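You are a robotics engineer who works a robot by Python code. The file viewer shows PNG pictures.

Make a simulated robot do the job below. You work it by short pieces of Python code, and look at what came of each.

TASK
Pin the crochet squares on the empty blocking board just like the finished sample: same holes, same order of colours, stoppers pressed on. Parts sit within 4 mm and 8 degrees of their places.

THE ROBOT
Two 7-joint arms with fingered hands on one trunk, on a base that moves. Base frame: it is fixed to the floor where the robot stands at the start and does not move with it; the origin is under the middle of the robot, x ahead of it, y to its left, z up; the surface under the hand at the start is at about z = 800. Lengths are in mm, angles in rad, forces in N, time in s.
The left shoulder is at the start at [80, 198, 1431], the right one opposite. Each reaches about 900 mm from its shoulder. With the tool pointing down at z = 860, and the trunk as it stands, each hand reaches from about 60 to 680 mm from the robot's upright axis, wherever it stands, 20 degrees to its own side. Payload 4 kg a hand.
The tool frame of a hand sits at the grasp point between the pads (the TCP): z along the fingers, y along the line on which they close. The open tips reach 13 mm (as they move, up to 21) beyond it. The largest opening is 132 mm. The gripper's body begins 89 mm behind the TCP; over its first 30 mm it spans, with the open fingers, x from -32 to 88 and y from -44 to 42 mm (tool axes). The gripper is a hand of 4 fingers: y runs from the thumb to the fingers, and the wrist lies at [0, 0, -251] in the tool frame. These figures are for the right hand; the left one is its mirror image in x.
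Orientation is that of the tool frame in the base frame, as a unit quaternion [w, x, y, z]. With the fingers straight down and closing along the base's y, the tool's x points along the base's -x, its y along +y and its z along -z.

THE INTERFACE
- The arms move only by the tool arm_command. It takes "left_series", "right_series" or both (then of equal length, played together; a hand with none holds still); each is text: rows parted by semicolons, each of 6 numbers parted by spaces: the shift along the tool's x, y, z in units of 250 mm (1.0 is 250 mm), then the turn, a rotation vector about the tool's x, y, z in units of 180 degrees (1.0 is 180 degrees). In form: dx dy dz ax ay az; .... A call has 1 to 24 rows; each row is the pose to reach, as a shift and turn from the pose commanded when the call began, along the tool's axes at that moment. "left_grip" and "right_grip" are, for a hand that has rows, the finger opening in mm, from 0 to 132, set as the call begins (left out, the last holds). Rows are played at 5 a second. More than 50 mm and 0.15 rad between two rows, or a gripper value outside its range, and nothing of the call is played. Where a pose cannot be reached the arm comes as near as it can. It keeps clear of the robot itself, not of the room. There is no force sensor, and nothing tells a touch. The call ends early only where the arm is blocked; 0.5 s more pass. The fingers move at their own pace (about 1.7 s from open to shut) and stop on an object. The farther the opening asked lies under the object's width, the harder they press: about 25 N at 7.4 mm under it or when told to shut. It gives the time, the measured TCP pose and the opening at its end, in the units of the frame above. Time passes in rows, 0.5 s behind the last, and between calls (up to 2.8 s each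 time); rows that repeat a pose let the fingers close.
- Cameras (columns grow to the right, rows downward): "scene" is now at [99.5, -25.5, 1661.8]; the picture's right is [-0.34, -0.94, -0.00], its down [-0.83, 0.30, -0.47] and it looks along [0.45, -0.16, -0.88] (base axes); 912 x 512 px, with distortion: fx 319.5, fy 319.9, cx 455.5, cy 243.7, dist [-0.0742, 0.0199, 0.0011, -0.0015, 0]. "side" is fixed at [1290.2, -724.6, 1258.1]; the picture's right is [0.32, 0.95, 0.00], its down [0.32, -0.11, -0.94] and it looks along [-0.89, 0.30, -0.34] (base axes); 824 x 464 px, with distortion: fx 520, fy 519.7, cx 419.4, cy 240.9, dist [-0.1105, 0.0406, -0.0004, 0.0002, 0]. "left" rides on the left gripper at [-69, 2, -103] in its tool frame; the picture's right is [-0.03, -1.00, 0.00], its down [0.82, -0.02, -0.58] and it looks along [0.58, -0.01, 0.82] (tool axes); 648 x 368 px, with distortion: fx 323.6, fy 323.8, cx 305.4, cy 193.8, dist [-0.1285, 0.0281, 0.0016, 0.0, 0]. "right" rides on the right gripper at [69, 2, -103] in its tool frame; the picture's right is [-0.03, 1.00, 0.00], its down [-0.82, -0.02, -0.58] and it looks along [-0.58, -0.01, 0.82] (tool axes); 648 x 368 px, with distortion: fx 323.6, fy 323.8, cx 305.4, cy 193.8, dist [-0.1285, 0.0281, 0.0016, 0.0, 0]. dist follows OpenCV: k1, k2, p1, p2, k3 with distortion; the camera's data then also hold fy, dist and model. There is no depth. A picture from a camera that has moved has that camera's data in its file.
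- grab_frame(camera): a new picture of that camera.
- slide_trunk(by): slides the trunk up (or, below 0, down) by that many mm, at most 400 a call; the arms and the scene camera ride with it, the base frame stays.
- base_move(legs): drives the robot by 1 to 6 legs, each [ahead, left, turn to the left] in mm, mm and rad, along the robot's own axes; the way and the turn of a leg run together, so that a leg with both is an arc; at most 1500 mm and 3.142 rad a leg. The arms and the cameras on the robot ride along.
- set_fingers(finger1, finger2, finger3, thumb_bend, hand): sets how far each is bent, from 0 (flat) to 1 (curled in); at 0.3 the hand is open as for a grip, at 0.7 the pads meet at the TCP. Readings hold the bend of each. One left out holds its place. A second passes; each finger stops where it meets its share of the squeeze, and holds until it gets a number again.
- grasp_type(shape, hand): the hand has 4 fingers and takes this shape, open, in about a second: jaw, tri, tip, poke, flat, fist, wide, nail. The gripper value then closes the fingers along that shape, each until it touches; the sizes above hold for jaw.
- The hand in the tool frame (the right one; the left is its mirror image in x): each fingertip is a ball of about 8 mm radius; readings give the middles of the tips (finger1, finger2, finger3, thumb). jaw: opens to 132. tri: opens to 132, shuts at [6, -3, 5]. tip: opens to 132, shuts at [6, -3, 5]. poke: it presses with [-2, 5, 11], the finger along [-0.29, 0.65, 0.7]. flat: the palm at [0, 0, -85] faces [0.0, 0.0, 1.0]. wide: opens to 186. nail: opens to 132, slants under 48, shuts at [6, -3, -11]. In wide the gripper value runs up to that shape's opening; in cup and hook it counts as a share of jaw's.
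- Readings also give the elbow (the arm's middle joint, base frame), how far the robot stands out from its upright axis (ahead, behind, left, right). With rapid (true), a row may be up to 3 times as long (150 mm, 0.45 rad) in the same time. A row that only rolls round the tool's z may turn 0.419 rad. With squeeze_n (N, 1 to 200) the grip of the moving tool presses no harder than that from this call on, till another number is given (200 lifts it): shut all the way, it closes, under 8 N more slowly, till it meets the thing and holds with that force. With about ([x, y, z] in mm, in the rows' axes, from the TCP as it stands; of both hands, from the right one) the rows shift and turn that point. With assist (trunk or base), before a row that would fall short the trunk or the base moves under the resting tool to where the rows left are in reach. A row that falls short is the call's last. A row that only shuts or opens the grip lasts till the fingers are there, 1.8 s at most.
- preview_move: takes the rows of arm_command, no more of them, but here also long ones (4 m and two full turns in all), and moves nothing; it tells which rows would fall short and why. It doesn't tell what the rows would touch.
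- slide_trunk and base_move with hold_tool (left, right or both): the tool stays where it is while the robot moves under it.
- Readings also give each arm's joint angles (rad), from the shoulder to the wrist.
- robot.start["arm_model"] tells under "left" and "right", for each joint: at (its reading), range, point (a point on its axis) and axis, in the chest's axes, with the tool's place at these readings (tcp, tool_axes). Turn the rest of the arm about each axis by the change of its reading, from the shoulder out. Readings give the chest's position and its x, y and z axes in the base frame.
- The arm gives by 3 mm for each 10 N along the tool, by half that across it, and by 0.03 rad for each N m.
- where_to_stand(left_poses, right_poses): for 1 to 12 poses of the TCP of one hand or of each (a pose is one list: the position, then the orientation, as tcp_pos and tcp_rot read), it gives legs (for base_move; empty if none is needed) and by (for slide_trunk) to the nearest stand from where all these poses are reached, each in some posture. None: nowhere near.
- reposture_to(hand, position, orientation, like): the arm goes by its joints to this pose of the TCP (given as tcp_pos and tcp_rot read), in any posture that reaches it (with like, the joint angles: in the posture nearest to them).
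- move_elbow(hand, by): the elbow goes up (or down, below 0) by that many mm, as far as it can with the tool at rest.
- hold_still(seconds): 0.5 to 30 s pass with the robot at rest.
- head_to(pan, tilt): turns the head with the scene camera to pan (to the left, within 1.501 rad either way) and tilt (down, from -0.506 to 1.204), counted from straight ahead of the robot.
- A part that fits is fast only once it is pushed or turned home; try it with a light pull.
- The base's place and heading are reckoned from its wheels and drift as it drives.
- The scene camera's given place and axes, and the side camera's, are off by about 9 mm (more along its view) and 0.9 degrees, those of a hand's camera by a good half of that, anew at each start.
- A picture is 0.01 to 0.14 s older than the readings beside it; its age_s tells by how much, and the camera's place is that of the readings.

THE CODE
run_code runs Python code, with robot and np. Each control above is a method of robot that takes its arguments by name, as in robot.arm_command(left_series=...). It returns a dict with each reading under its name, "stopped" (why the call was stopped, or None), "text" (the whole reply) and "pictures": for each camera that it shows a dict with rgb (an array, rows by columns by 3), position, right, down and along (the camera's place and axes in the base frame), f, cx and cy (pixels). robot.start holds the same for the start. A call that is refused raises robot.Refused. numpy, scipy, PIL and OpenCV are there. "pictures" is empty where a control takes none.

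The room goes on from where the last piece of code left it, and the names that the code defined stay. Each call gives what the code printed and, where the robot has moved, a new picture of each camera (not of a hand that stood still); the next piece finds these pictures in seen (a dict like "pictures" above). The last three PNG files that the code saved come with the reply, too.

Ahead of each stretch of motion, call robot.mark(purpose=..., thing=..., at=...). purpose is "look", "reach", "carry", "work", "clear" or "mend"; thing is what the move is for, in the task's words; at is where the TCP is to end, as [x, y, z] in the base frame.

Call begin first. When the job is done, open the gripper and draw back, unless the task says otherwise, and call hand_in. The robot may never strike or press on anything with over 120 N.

Request:
begin()

```text
The code runs in /workdir/runs/start0.
time: 0.0
left_tcp_pos: [529.5, 21.8, 1009.4]
left_tcp_rot: [0.0, 0.0, 1.0, 0.0]
left_gripper_width: 132.2
left_shape: jaw
left_bend: [0.3, 0.3, 0.3, 0.3]
left_fingertips: [[-18.9, 74.1, 4.0], [18.3, 74.3, 5.0], [17.8, -74.6, 5.1], [-17.9, -74.0, 4.6]]
left_joint angles: [-0.374, 0.398, 0.211, 1.421, 1.951, 2.747, -2.388]
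left_elbow: [257.9, 127.1, 1158.7]
right_tcp_pos: [323.3, -326.0, 1009.8]
right_tcp_rot: [0.001, -0.001, 1.0, 0.001]
right_gripper_width: 131.8
right_shape: jaw
right_bend: [0.3, 0.3, 0.3, 0.3]
right_fingertips: [[18.1, 74.2, 5.3], [-18.4, 74.7, 4.8], [-16.9, -73.5, 4.9], [17.3, -73.5, 4.7]]
right_joint angles: [0.487, -0.737, 1.112, 1.641, 1.152, -2.704, -0.908]
right_elbow: [64.5, -189.0, 1163.3]
trunk travel left (down, up): [-840.0, 0.0]
robot x, y, heading: [-0.5, 0.6, -0.001]
stands out: [624.0, 275.0, 285.0, 409.0]
chest position: [2.0, -1.6, 1430.4]
chest axes: [[1.0, 0.0, -0.0018], [0.0, 1.0, 0.0007], [0.0018, -0.0007, 1.0]]
head pan, tilt: [-0.351, 1.075]
at 0 s; pictures: scene, right, left, side
```

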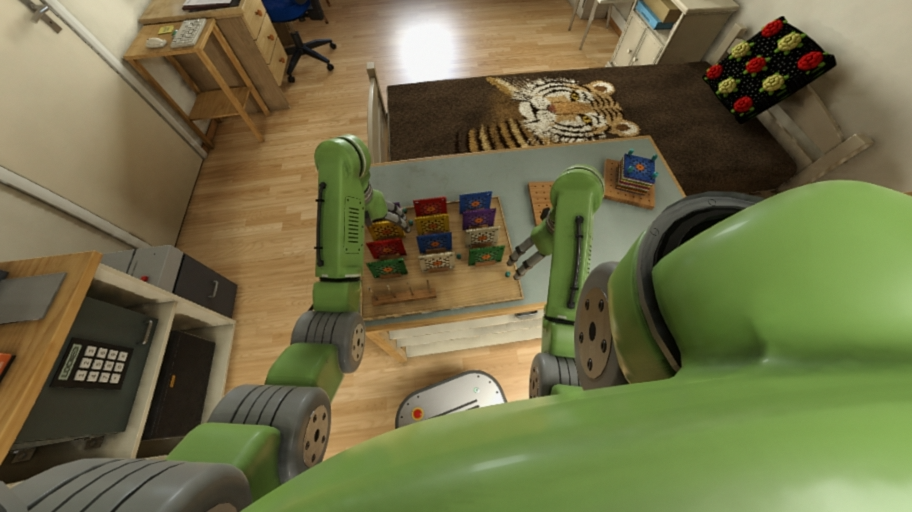

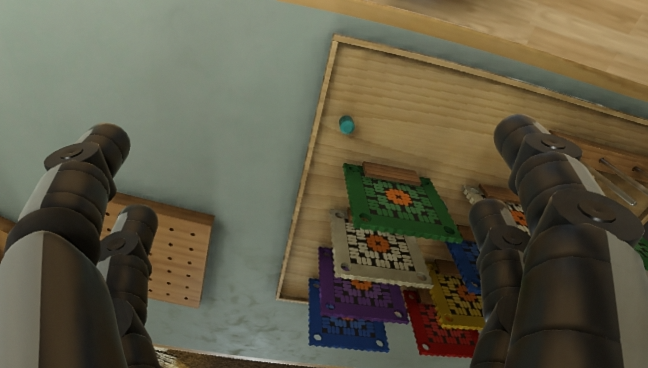

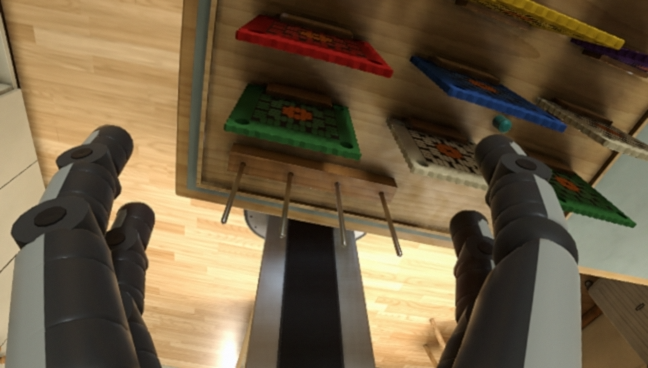

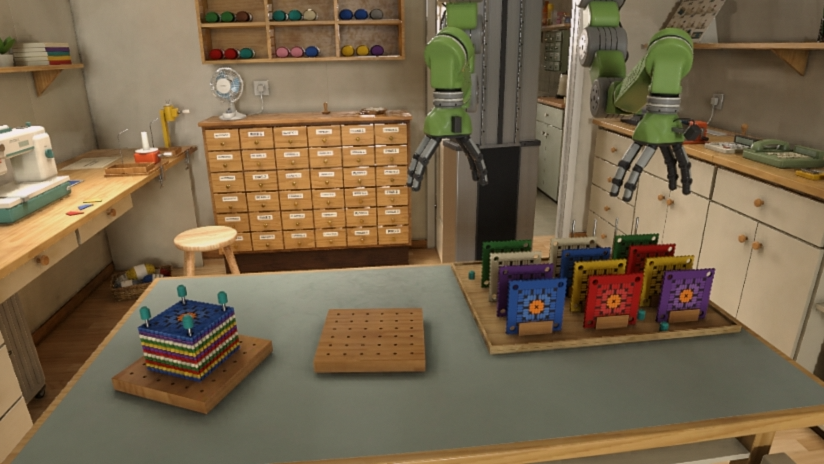

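```python
import numpy as np, cv2, os, json
from PIL import Image
print(os.getcwd())
S=robot.start
print(S.keys())
for k,p in S['pictures'].items():
    print(k,{kk:(vv if kk!='rgb' else vv.shape) for kk,vv in p.items()})
print(S['arm_model'])
def crop(p,box,s,name):
    im=p['rgb'] if isinstance(p,dict) else p
    x0,y0,x1,y1=box
    c=cv2.resize(im[y0:y1,x0:x1],None,fx=s,fy=s,interpolation=cv2.INTER_CUBIC)
    Image.fromarray(c).save(name)
    return c
P0=S['pictures']
crop(P0['side'],(100,270,290,425),6,'a.png')
crop(P0['side'],(440,220,760,370),4,'b.png')
crop(P0['scene'],(350,130,690,340),4,'c.png')
```

```text
/workdir/runs/start0
dict_keys(['stopped', 'text', 'time', 'left_tcp_pos', 'left_tcp_rot', 'left_gripper_width', 'left_shape', 'left_bend', 'left_fingertips', 'left_joint angles', 'left_elbow', 'right_tcp_pos', 'right_tcp_rot', 'right_gripper_width', 'right_shape', 'right_bend', 'right_fingertips', 'right_joint angles', 'right_elbow', 'trunk travel left (down, up)', 'robot x, y, heading', 'stands out', 'chest position', 'chest axes', 'head pan, tilt', 'pictures', 'arm_model'])
scene {'position': array([  99.5,  -25.5, 1661.8]), 'right': array([-3.438e-01, -9.391e-01, -1.000e-04]), 'down': array([-0.8268,  0.3027, -0.4742]), 'along': array([ 0.4453, -0.163 , -0.8804]), 'f': 319.5, 'cx': 455.5, 'cy': 243.7, 'fy': 319.9, 'dist': array([-0.0742,  0.0199,  0.0011, -0.0015,  0.    ]), 'model': 'radial', 'age_s': 0.047, 'rgb': (512, 912, 3)}
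right {'position': array([ 253.9, -325. , 1112.4]), 'right': array([2.410e-02, 9.997e-01, 5.000e-04]), 'down': array([ 0.816 , -0.02  ,  0.5777]), 'along': array([ 0.5775, -0.0135, -0.8163]), 'f': 323.6, 'cx': 305.4, 'cy': 193.8, 'fy': 323.8, 'dist': array([-0.1285,  0.0281,  0.0016,  0.    ,  0.    ]), 'model': 'radial', 'age_s': 0.021, 'rgb': (368, 648, 3)}
left {'position': array([ 599.7,   23.4, 1112.3]), 'right': array([ 2.520e-02, -9.997e-01, -6.000e-04]), 'down': array([-0.8163, -0.0209,  0.5772]), 'along': array([-0.577 , -0.0142, -0.8166]), 'f': 323.6, 'cx': 305.4, 'cy': 193.8, 'fy': 323.8, 'dist': array([-0.1285,  0.0281,  0.0016,  0.    ,  0.    ]), 'model': 'radial', 'age_s': 0.037, 'rgb': (368, 648, 3)}
side {'position': array([1290.2, -724.6, 1258.1]), 'right': array([0.3245, 0.9459, 0.    ]), 'down': array([ 0.3241, -0.1112, -0.9395]), 'along': array([-0.8886,  0.3049, -0.3426]), 'f': 520.0, 'cx': 419.4, 'cy': 240.9, 'fy': 519.7, 'dist': array([-0.1105,  0.0406, -0.0004,  0.0002,  0.    ]), 'model': 'radial', 'age_s': 0.043, 'rgb': (464, 824, 3)}
{'left': {'at': [-0.3735, 0.39863, 0.21101, 1.42052, 1.95163, 2.74662, -2.38709], 'range': [[-1.8675, 1.8675], [-1.15192, 2.16421], [-0.45379, 1.65806], [0.03491, 2.56563], [-2.86234, 2.86234], [-2.86234, 2.86234], [-3.00197, 3.00197]], 'point': [[77.3, 198.6, 100.2], [77.5, 198.5, 0.1], [138.5, 174.6, -154.5], [255.7, 128.7, -271.3], [352.0, 90.9, -260.1], [525.0, 23.2, -167.8], [525.3, 23.1, -237.8]], 'axis': [[-0.0018, 0.0007, 1.0], [-0.3648, -0.9311, 0.0], [-0.3648, -0.9311, 0.0], [-0.3648, -0.9311, 0.0], [-0.8337, 0.3267, -0.4451], [-0.6328, 0.5936, 0.4972], [-0.0032, 0.0015, 1.0]], 'slides': [False, False, False, False, False, False, False], 'tcp': [525.8, 22.8, -419.1], 'tool_axes': [[-1.0, -0.0004, -0.0032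], [-0.0004, 1.0, -0.0015], [0.0032, -0.0015, -1.0]]}, 'right': {'at': [0.4873, -0.7367, 1.11212, 1.63974, 1.15139, -2.70282, -0.90687], 'range': [[-1.8675, 1.8675], [-1.15192, 2.16421], [-0.45379, 1.65806], [0.03491, 2.56563], [-2.86234, 2.86234], [-2.86234, 2.86234], [-3.00197, 3.00197]], 'point': [[77.3, -196.5, 100.5], [77.5, -196.5, 0.4], [-22.0, -143.8, -124.2], [62.3, -188.4, -267.0], [153.8, -236.9, -257.4], [319.2, -324.6, -167.9], [319.4, -324.7, -237.9]], 'axis': [[0.0018, -0.0007, -1.0], [-0.4683, -0.8836, -0.0002], [-0.4683, -0.8836, -0.0002], [-0.4683, -0.8836, -0.0002], [0.797, -0.4225, 0.4316], [0.5352, -0.6826, -0.4977], [0.0029, -0.0014, -1.0]], 'slides': [False, False, False, False, False, False, False], 'tcp': [319.9, -324.9, -419.2], 'tool_axes': [[-1.0, -0.0002, -0.0029], [-0.0002, 1.0, -0.0014], [0.0029, -0.0014, -1.0]]}}
at 0 s; pictures: a.png, b.png, c.png
```

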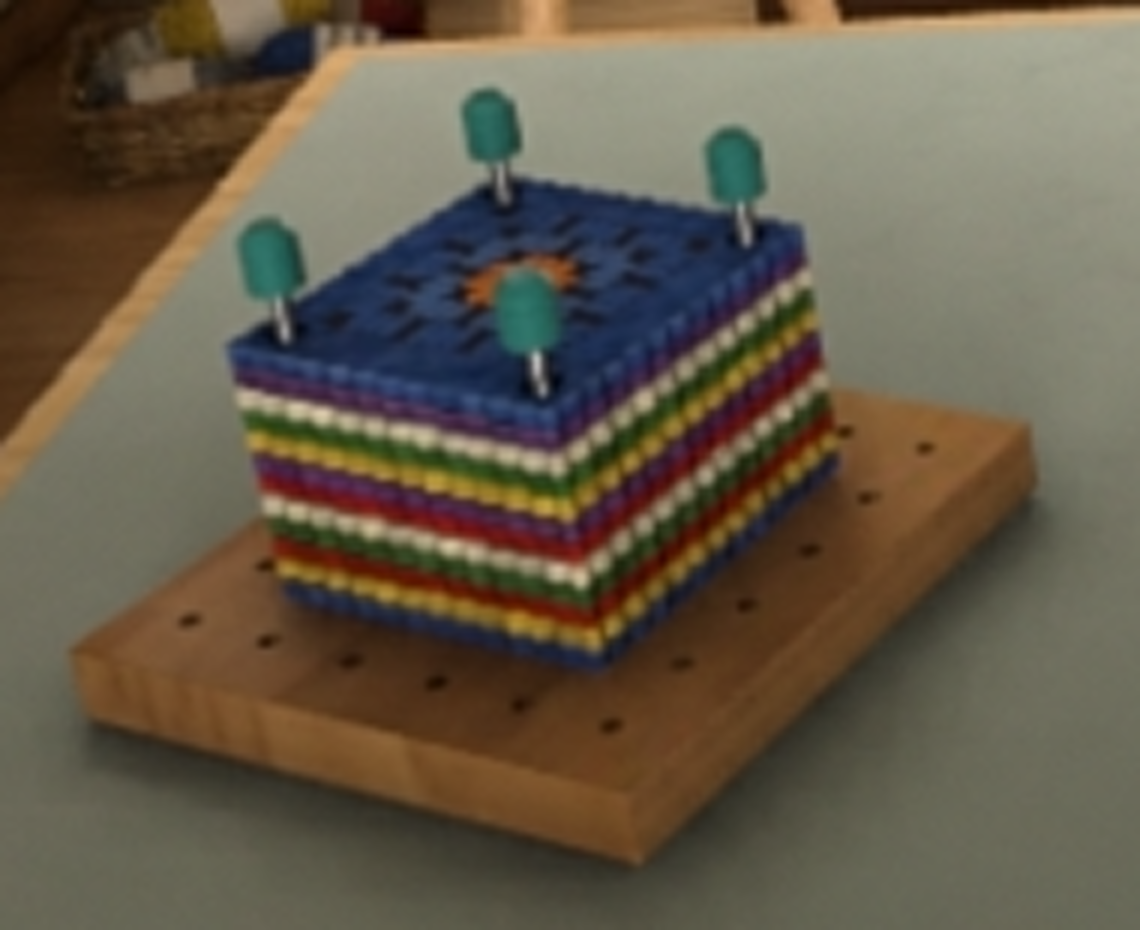

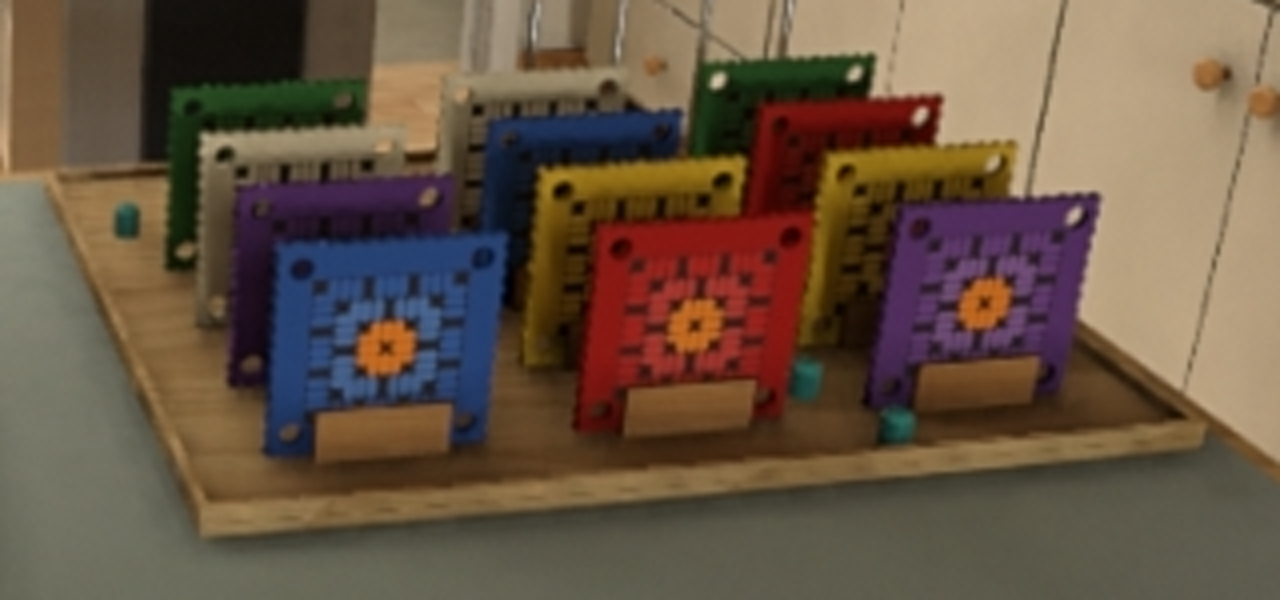

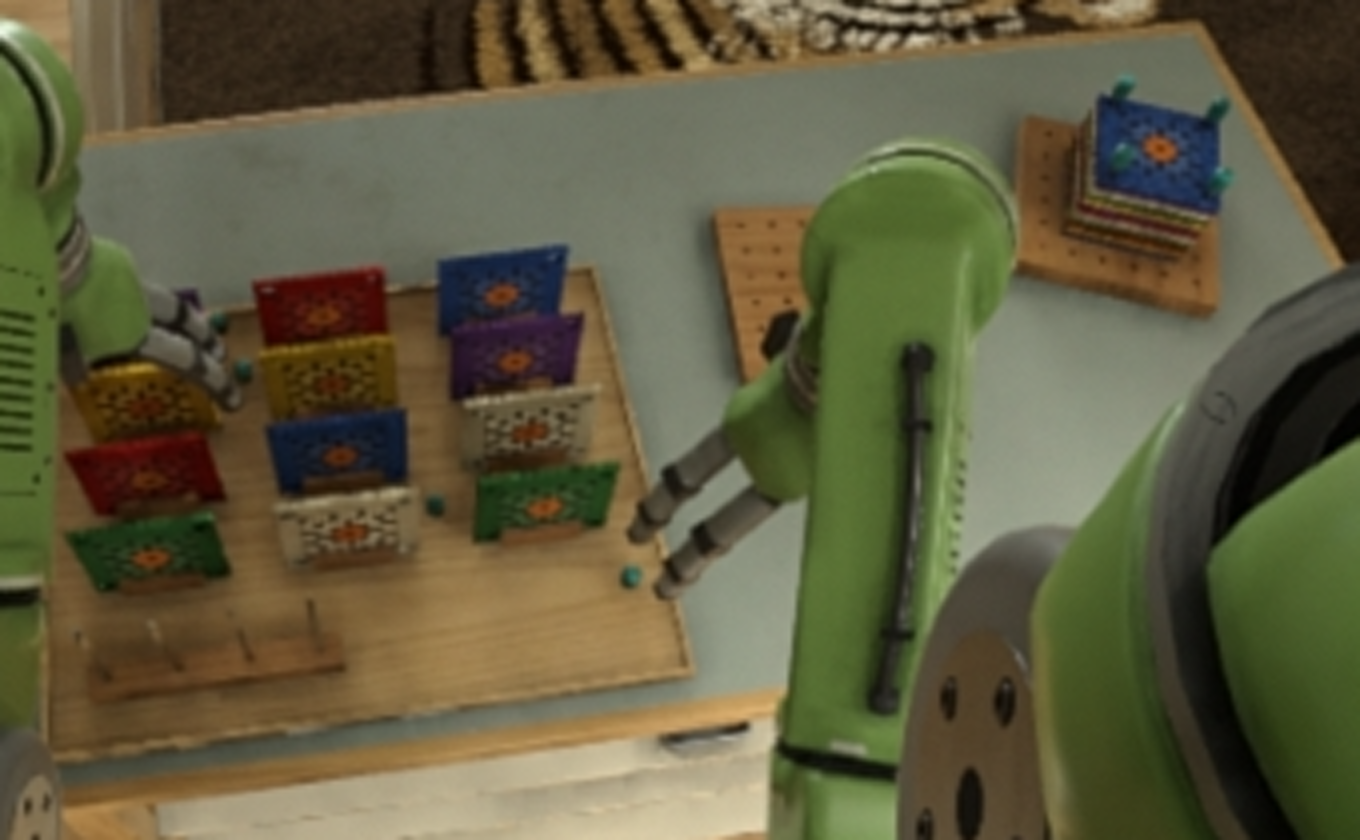

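```python
from scipy.spatial.transform import Rotation as Rot
from scipy.optimize import least_squares
np.set_printoptions(precision=2,suppress=True,linewidth=160)
def camR(p): 
    R=np.array([p['right'],p['down'],p['along']],float)
    u,s,vt=np.linalg.svd(R); return u@vt
def proj(p,X):
    X=np.atleast_2d(np.array(X,float)); c=(X-p['position'])@camR(p).T
    x=c[:,0]/c[:,2]; y=c[:,1]/c[:,2]; k1,k2,p1,p2,k3=p['dist']; r2=x*x+y*y
    d=1+k1*r2+k2*r2**2+k3*r2**3
    xd=x*d+2*p1*x*y+p2*(r2+2*x*x); yd=y*d+p1*(r2+2*y*y)+2*p2*x*y
    return np.c_[p['f']*xd+p['cx'],p['fy']*yd+p['cy']]
def ray(p,uv):
    uv=np.atleast_2d(np.array(uv,float))
    xd=(uv[:,0]-p['cx'])/p['f']; yd=(uv[:,1]-p['cy'])/p['fy']; x=xd.copy(); y=yd.copy()
    k1,k2,p1,p2,k3=p['dist']
    for i in range(30):
        r2=x*x+y*y; d=1+k1*r2+k2*r2**2+k3*r2**3
        x=(xd-(2*p1*x*y+p2*(r2+2*x*x)))/d; y=(yd-(p1*(r2+2*y*y)+2*p2*x*y))/d
    v=np.c_[x,y,np.ones(len(x))]@camR(p)
    return v/np.linalg.norm(v,axis=1)[:,None]
def onz(p,uv,z):
    v=ray(p,uv); t=(z-p['position'][2])/v[:,2]
    return p['position']+v*t[:,None]
def tri(obs):
    A=np.zeros((3,3)); b=np.zeros(3)
    for p,uv in obs:
        v=ray(p,uv)[0]; M=np.eye(3)-np.outer(v,v); A+=M; b+=M@p['position']
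    X=np.linalg.solve(A,b)
    return X,[np.round(proj(p,X)[0]-np.array(uv),1) for p,uv in obs]
def gcrop(p,box,s,name,step=10,pts=None,gain=1.0,gamma=1.0):
    im=p['rgb'] if isinstance(p,dict) else p
    x0,y0,x1,y1=box
    c=cv2.resize(im[y0:y1,x0:x1],None,fx=s,fy=s,interpolation=cv2.INTER_CUBIC)
    c=(255*np.clip(c/255.*gain,0,1)**gamma).astype(np.uint8).copy()
    if step:
        for x in range((x0//step+1)*step,x1,step):
            X=int((x-x0+.5)*s); cv2.line(c,(X,0),(X,8),(255,255,0),1); cv2.putText(c,str(x),(X-12,20),0,0.38,(255,255,0),1)
        for y in range((y0//step+1)*step,y1,step):
            Y=int((y-y0+.5)*s); cv2.line(c,(0,Y),(8,Y),(255,255,0),1); cv2.putText(c,str(y),(10,Y+4),0,0.38,(255,255,0),1)
    if pts is not None:
        for q in np.atleast_2d(pts):
            if np.all(np.isfinite(q)) and abs(q).max()<1e4:
                cv2.drawMarker(c,(int((q[0]-x0+.5)*s),int((q[1]-y0+.5)*s)),(255,0,255),cv2.MARKER_CROSS,7,1)
    if name: Image.fromarray(c).save(name)
    return c
gcrop(P0['right'],(0,0,648,368),2.2,'a.png',20,gamma=0.7)
gcrop(P0['left'],(0,0,648,368),2.2,'b.png',20,gamma=0.7)
gcrop(P0['side'],(305,295,435,385),10,'c.png',10)
def c2(pt,box,s): return (pt[0]/s+box[0]-.5,pt[1]/s+box[1]-.5)
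print(onz(P0['scene'],[c2(q,(350,130),4) for q in [(1203,22),(90,138),(780,700),(60,800),(592,268),(692,675),(714,210),(1025,116),(1215,305)]],800))
print(onz(P0['side'],[(157,278),(315,372),(425,372),(490,353),(741,331)],800))
```

```text
[[  727.51 -1070.44   800.  ]
 [  941.89   -16.     800.  ]
 [  268.28  -352.92   800.  ]
 [  373.18   135.79   800.  ]
 [  655.17  -378.38   800.  ]
 [  306.55  -302.6    800.  ]
 [  676.15  -502.95   800.  ]
 [  679.36  -826.43   800.  ]
 [  442.47  -863.93   800.  ]]
[[ 140.53 -940.67  800.  ]
 [ 604.48 -658.26  800.  ]
 [ 657.63 -498.55  800.  ]
 [ 641.86 -381.03  800.  ]
 [ 735.64   74.98  800.  ]]
at 0 s; pictures: a.png, b.png, c.png
```

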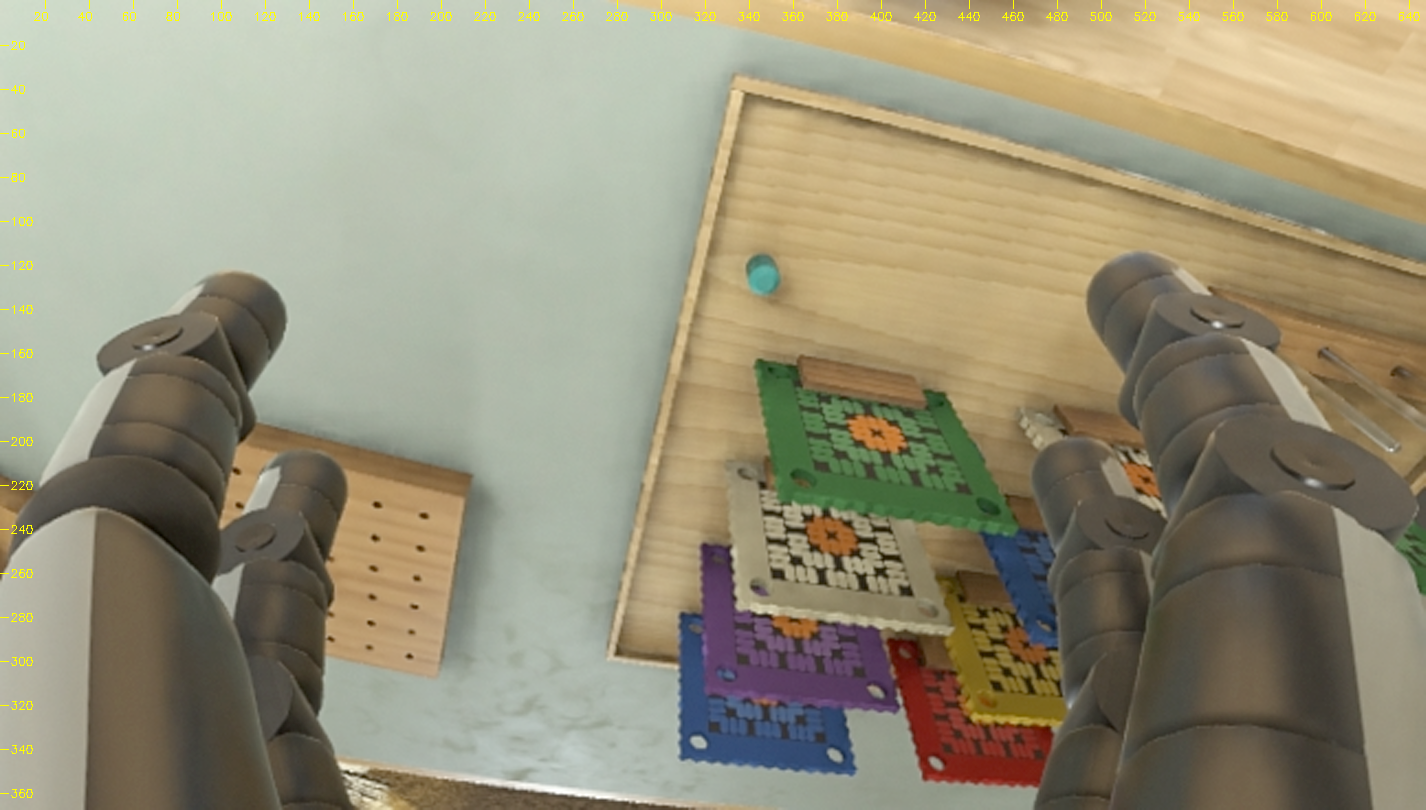

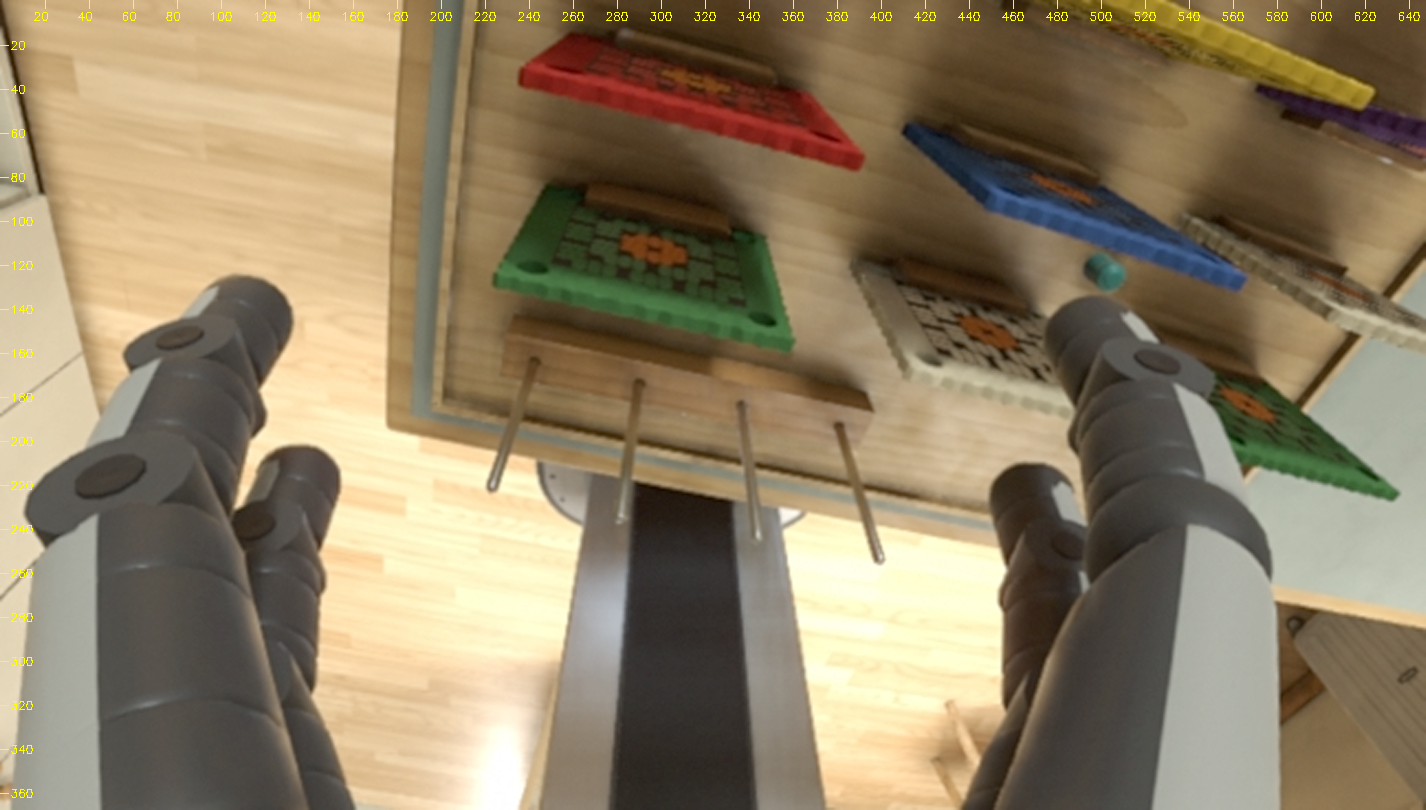

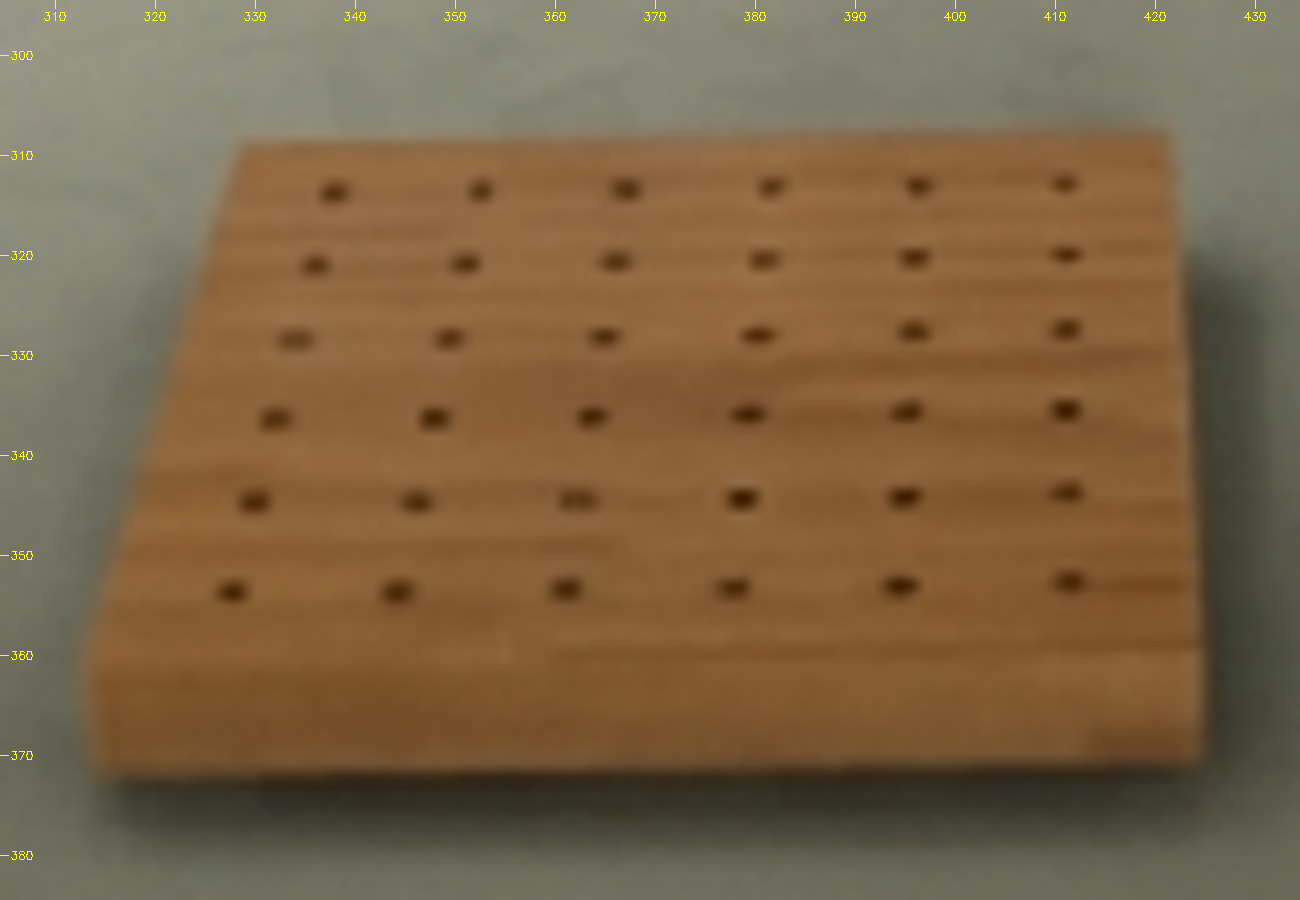

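```python
gcrop(P0['scene'],(340,280,580,440),5,'a.png',10)
gcrop(P0['scene'],(595,140,670,215),14,'b.png',10)
gcrop(P0['side'],(100,275,290,425),7,'c.png',10)
for z in (0,150,250,300):
    print(z,onz(P0['scene'],[(460,372),(400,405),(500,385),(407,357),(540,337)],z))
print(onz(P0['side'],[(205,238)],450),onz(P0['side'],[(205,238)],600))
```

```text
0 [[ 262.6  -109.01    0.  ]
 [ 220.09  208.43    0.  ]
 [ 139.2  -269.39    0.  ]
 [ 419.91  115.25    0.  ]
 [ 277.83 -555.14    0.  ]]
150 [[ 247.88 -101.47  150.  ]
 [ 209.21  187.32  150.  ]
 [ 135.61 -247.38  150.  ]
 [ 390.99  102.54  150.  ]
 [ 261.74 -507.33  150.  ]]
250 [[ 238.07  -96.44  250.  ]
 [ 201.95  173.24  250.  ]
 [ 133.23 -232.7   250.  ]
 [ 371.71   94.08  250.  ]
 [ 251.01 -475.46  250.  ]]
300 [[ 233.16  -93.93  300.  ]
 [ 198.32  166.2   300.  ]
 [ 132.03 -225.36  300.  ]
 [ 362.07   89.84  300.  ]
 [ 245.64 -459.52  300.  ]]
[[-1169.36  -944.58   450.  ]] [[-712.81 -903.75  600.  ]]
at 0 s; pictures: a.png, b.png, c.png
```

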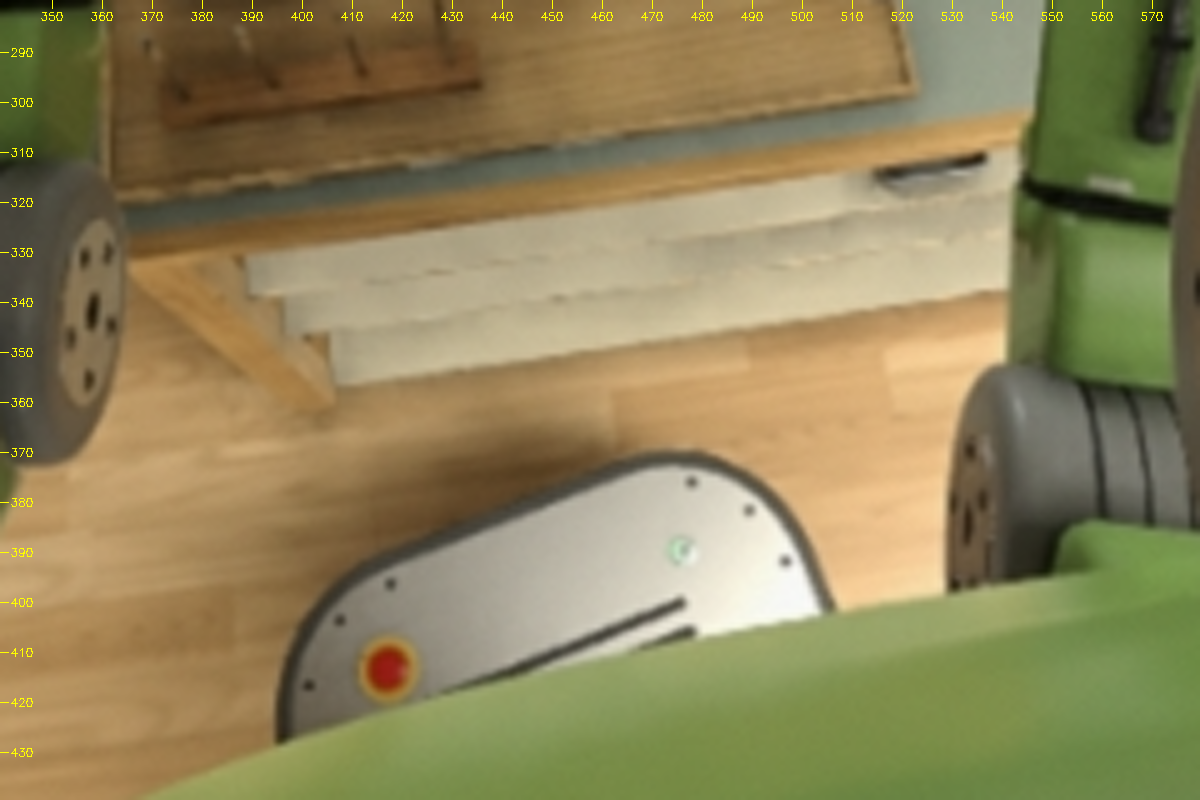

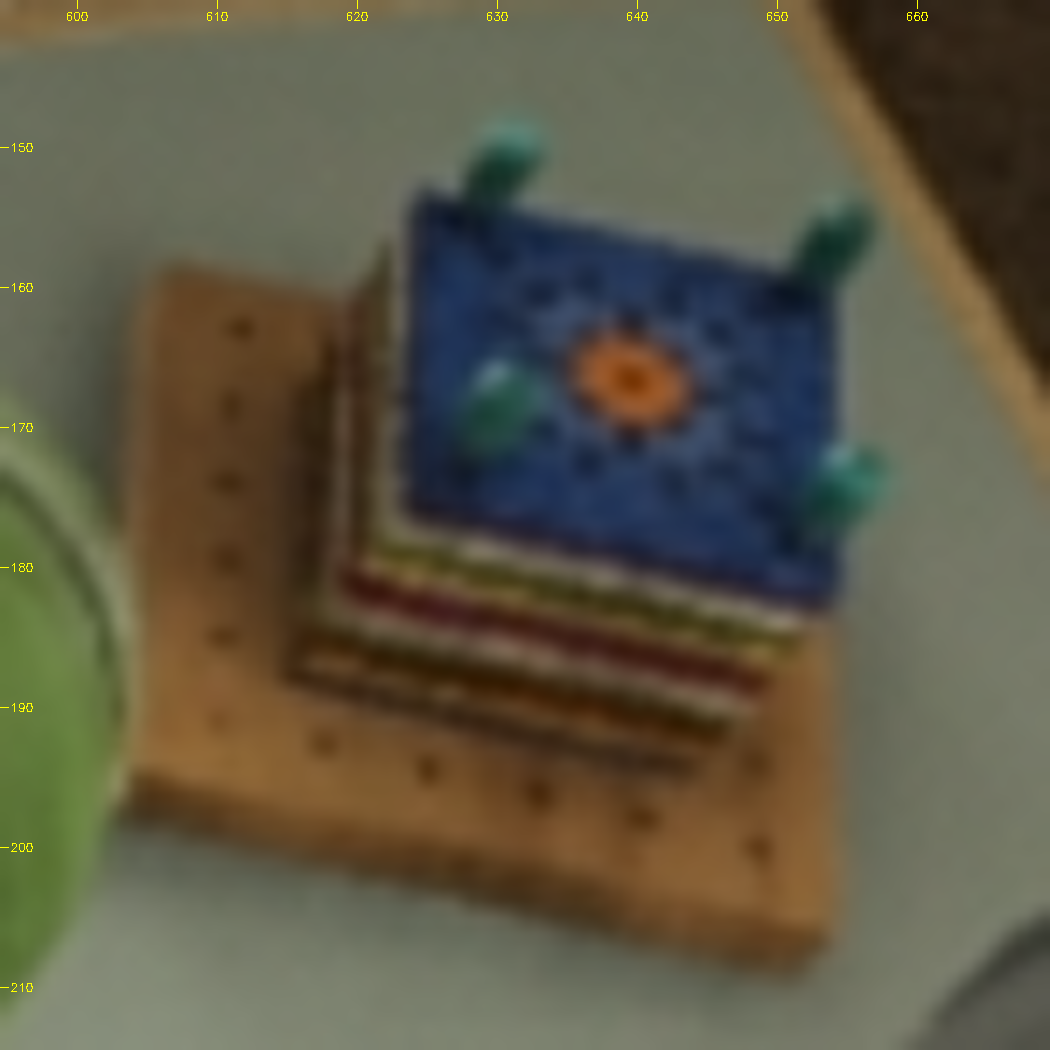

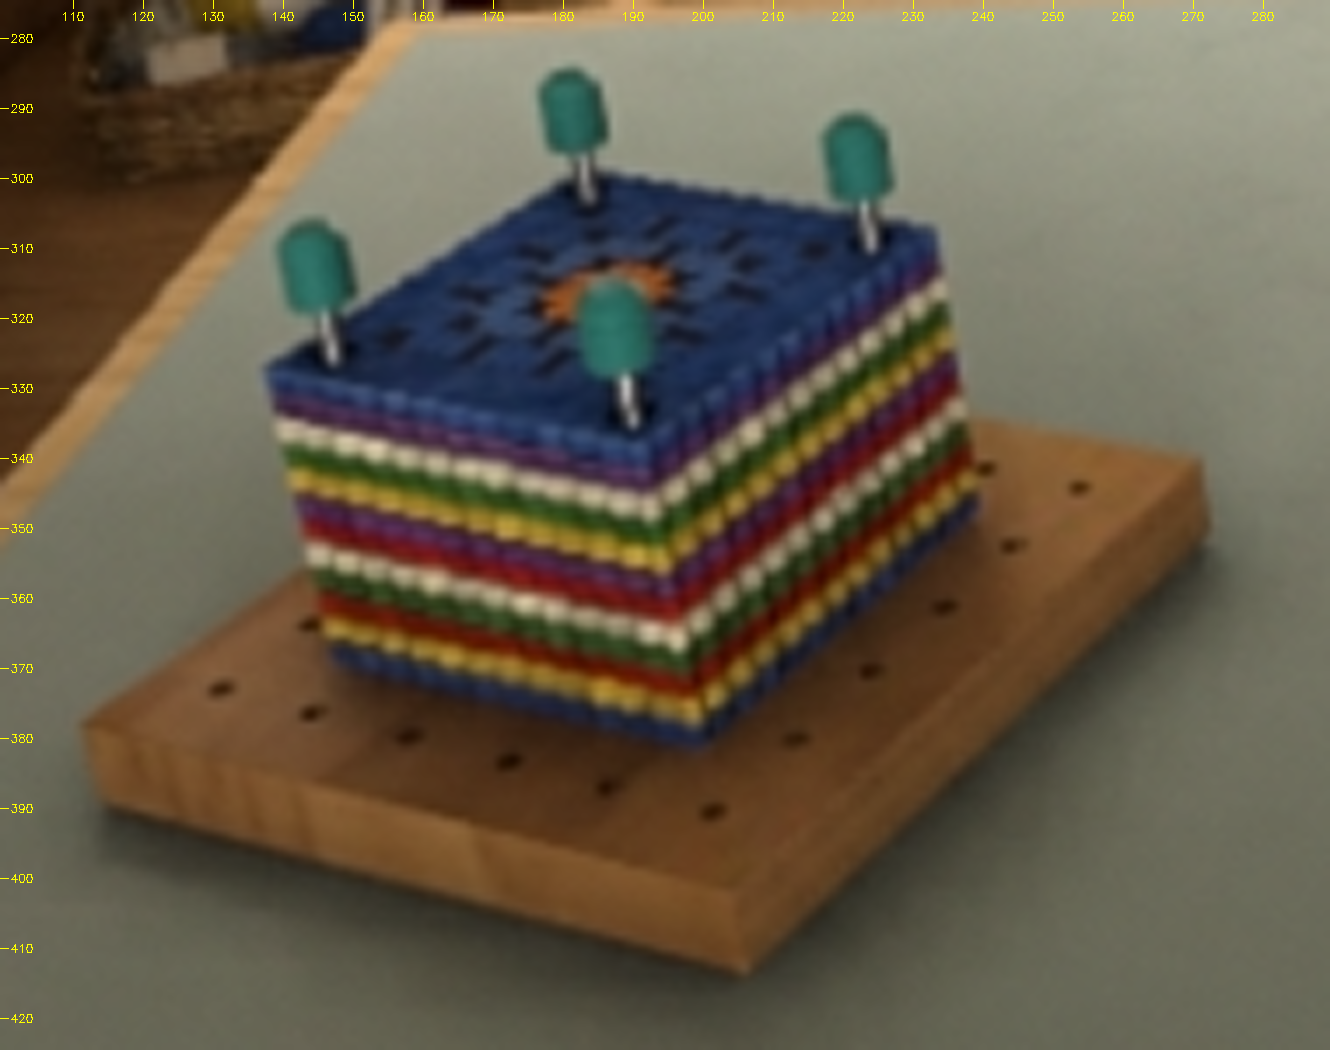

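```python
def dark_centroid(im,uv,r=3,it=3):
    g=im.astype(float).sum(2); u,v=uv
    for _ in range(it):
        x0=int(round(u)); y0=int(round(v)); w=g[y0-r:y0+r+1,x0-r:x0+r+1]
        bg=np.percentile(w,60); d=np.clip(bg-w-0.15*(bg-w.min()),0,None)
        yy,xx=np.mgrid[y0-r:y0+r+1,x0-r:x0+r+1]
        u=(d*xx).sum()/d.sum(); v=(d*yy).sum()/d.sum()
    return np.array([u,v])
# side view: board holes; i along heading (away from robot), j to the left
H=cv2.getPerspectiveTransform(np.float32([[0,0],[0,5],[5,5],[5,0]]),np.float32([c2(q,(305,295),10) for q in [(335,192),(1064,184),(1069,582),(232,592)]]))
ij=np.array([(i,j) for i in range(6) for j in range(6)],float)
uv0=cv2.perspectiveTransform(ij[None],H)[0]
side_holes=np.array([dark_centroid(P0['side']['rgb'],q) for q in uv0])
print(np.abs(side_holes-uv0).max())
for z in (815,818,820):
    W=onz(P0['side'],side_holes,z).reshape(6,6,3)
    print(z,W.mean((0,1)),np.linalg.norm(W[5]-W[0],axis=1).mean()/5,np.linalg.norm(W[:,5]-W[:,0],axis=1).mean()/5,np.degrees(np.arctan2(*(W[5]-W[0]).mean(0)[[1,0]])))
sh=[c2(q,(100,275),7) for q in [(220,689),(312,713),(409,736),(509,761),(608,787),(712,811),(795,739),(870,671),(945,607),(1011,546),(1079,488),(986,469),(310,625)]]
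sh=np.array([dark_centroid(P0['side']['rgb'],q,2) for q in sh])
sij=np.array([(5,0),(5,1),(5,2),(5,3),(5,4),(5,5),(4,5),(3,5),(2,5),(1,5),(0,5),(0,4),(4,0)],float)
W=onz(P0['side'],sh,818)
A=np.linalg.lstsq(np.c_[sij,np.ones(13)],W[:,:2],rcond=None)[0]; print(A)
pins=[(i,j) for i in (1,4) for j in (1,4)]
pts=[]
for i,j in pins:
    xy=np.array([i,j,1])@A
    pts+= [np.r_[xy,z] for z in (818,878,890,898,908)]
gcrop(P0['side'],(100,275,290,425),7,'c.png',10,pts=proj(P0['side'],pts))
gcrop(P0['right'],(140,190,230,320),8,'a.png',10)
gcrop(P0['right'],(295,110,500,365),5,'b.png',10,gamma=0.7)
```

```text
0.6568611476553201
815 [ 539.31 -551.13  815.  ] 26.694637697009757 26.297796527305316 -17.687055417124977
818 [ 544.4  -552.31  818.  ] 26.513902167578415 26.119747803356052 -17.687055417124984
820 [ 547.79 -553.09  820.  ] 26.393411814624177 26.001048654056547 -17.68705541712498
[[  21.51  -15.11]
 [  15.31   20.93]
 [ 445.21 -850.  ]]
at 0 s; pictures: c.png, a.png, b.png
```

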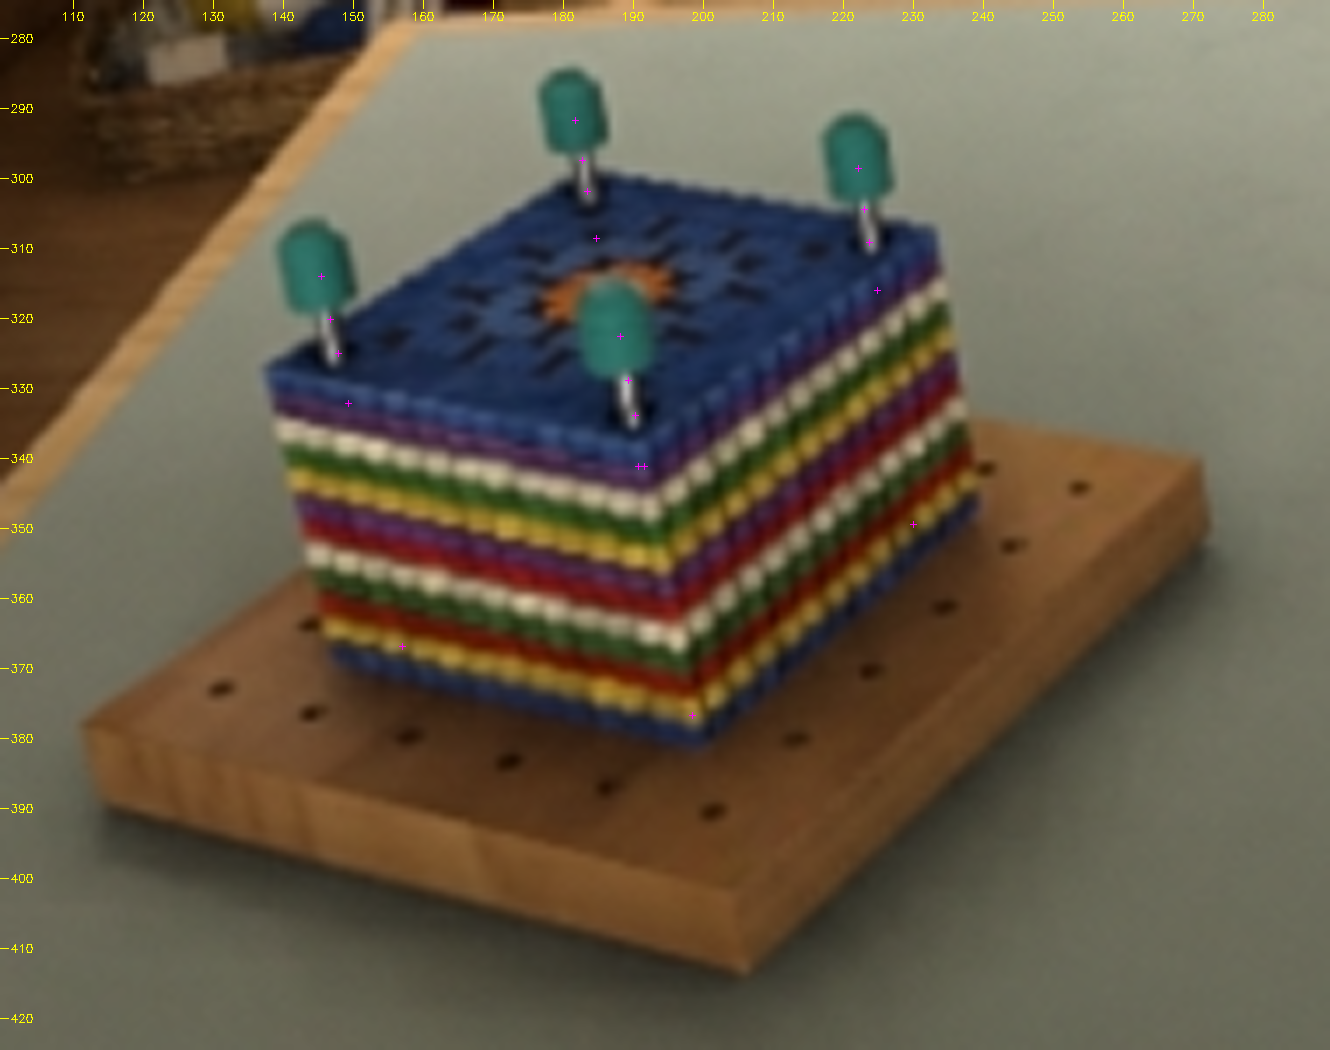

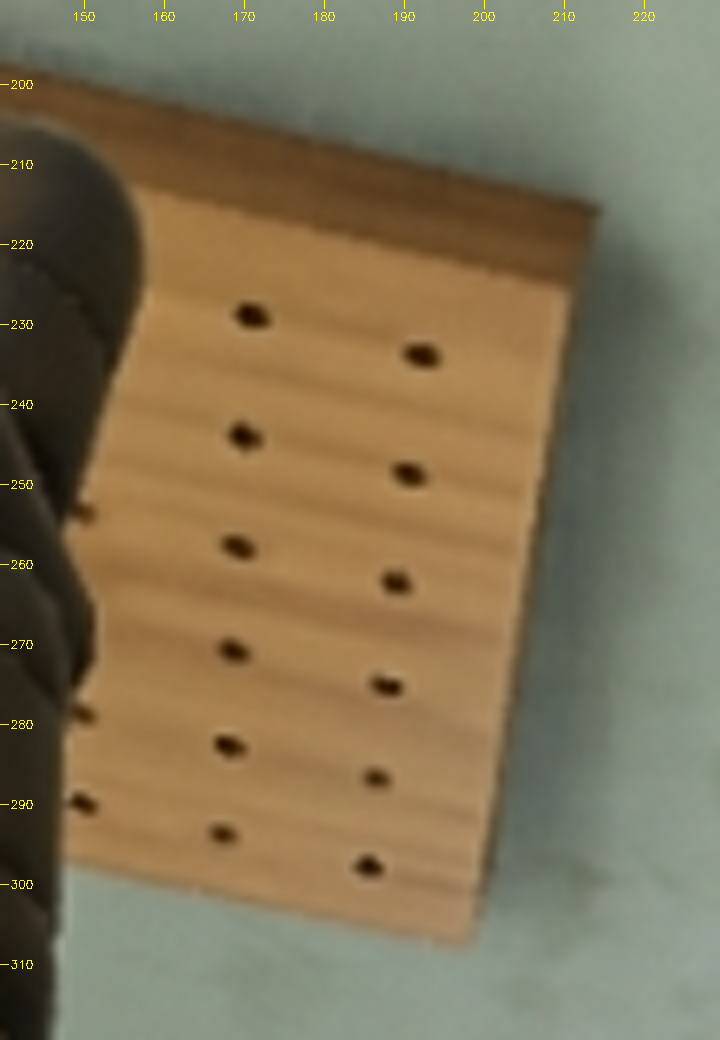

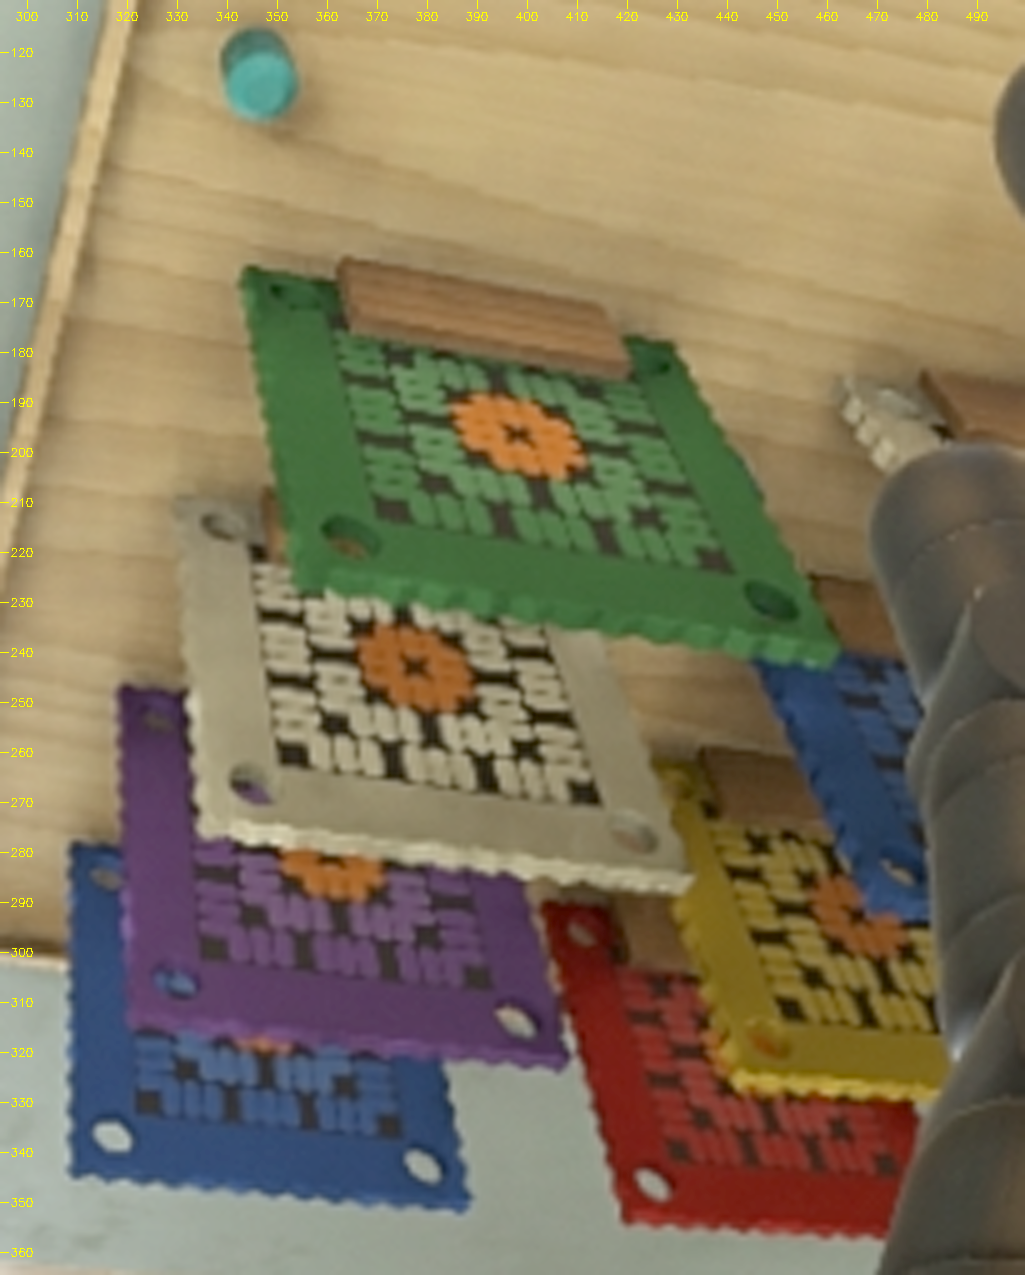

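```python
gcrop(P0['side'],(475,228,605,340),10,'a.png',10,gamma=0.75)
gcrop(P0['side'],(575,215,725,340),9,'b.png',10,gamma=0.75)
gcrop(P0['left'],(205,70,425,270),6,'c.png',10,gamma=0.7)
```

```text
at 0 s; pictures: a.png, b.png, c.png
```

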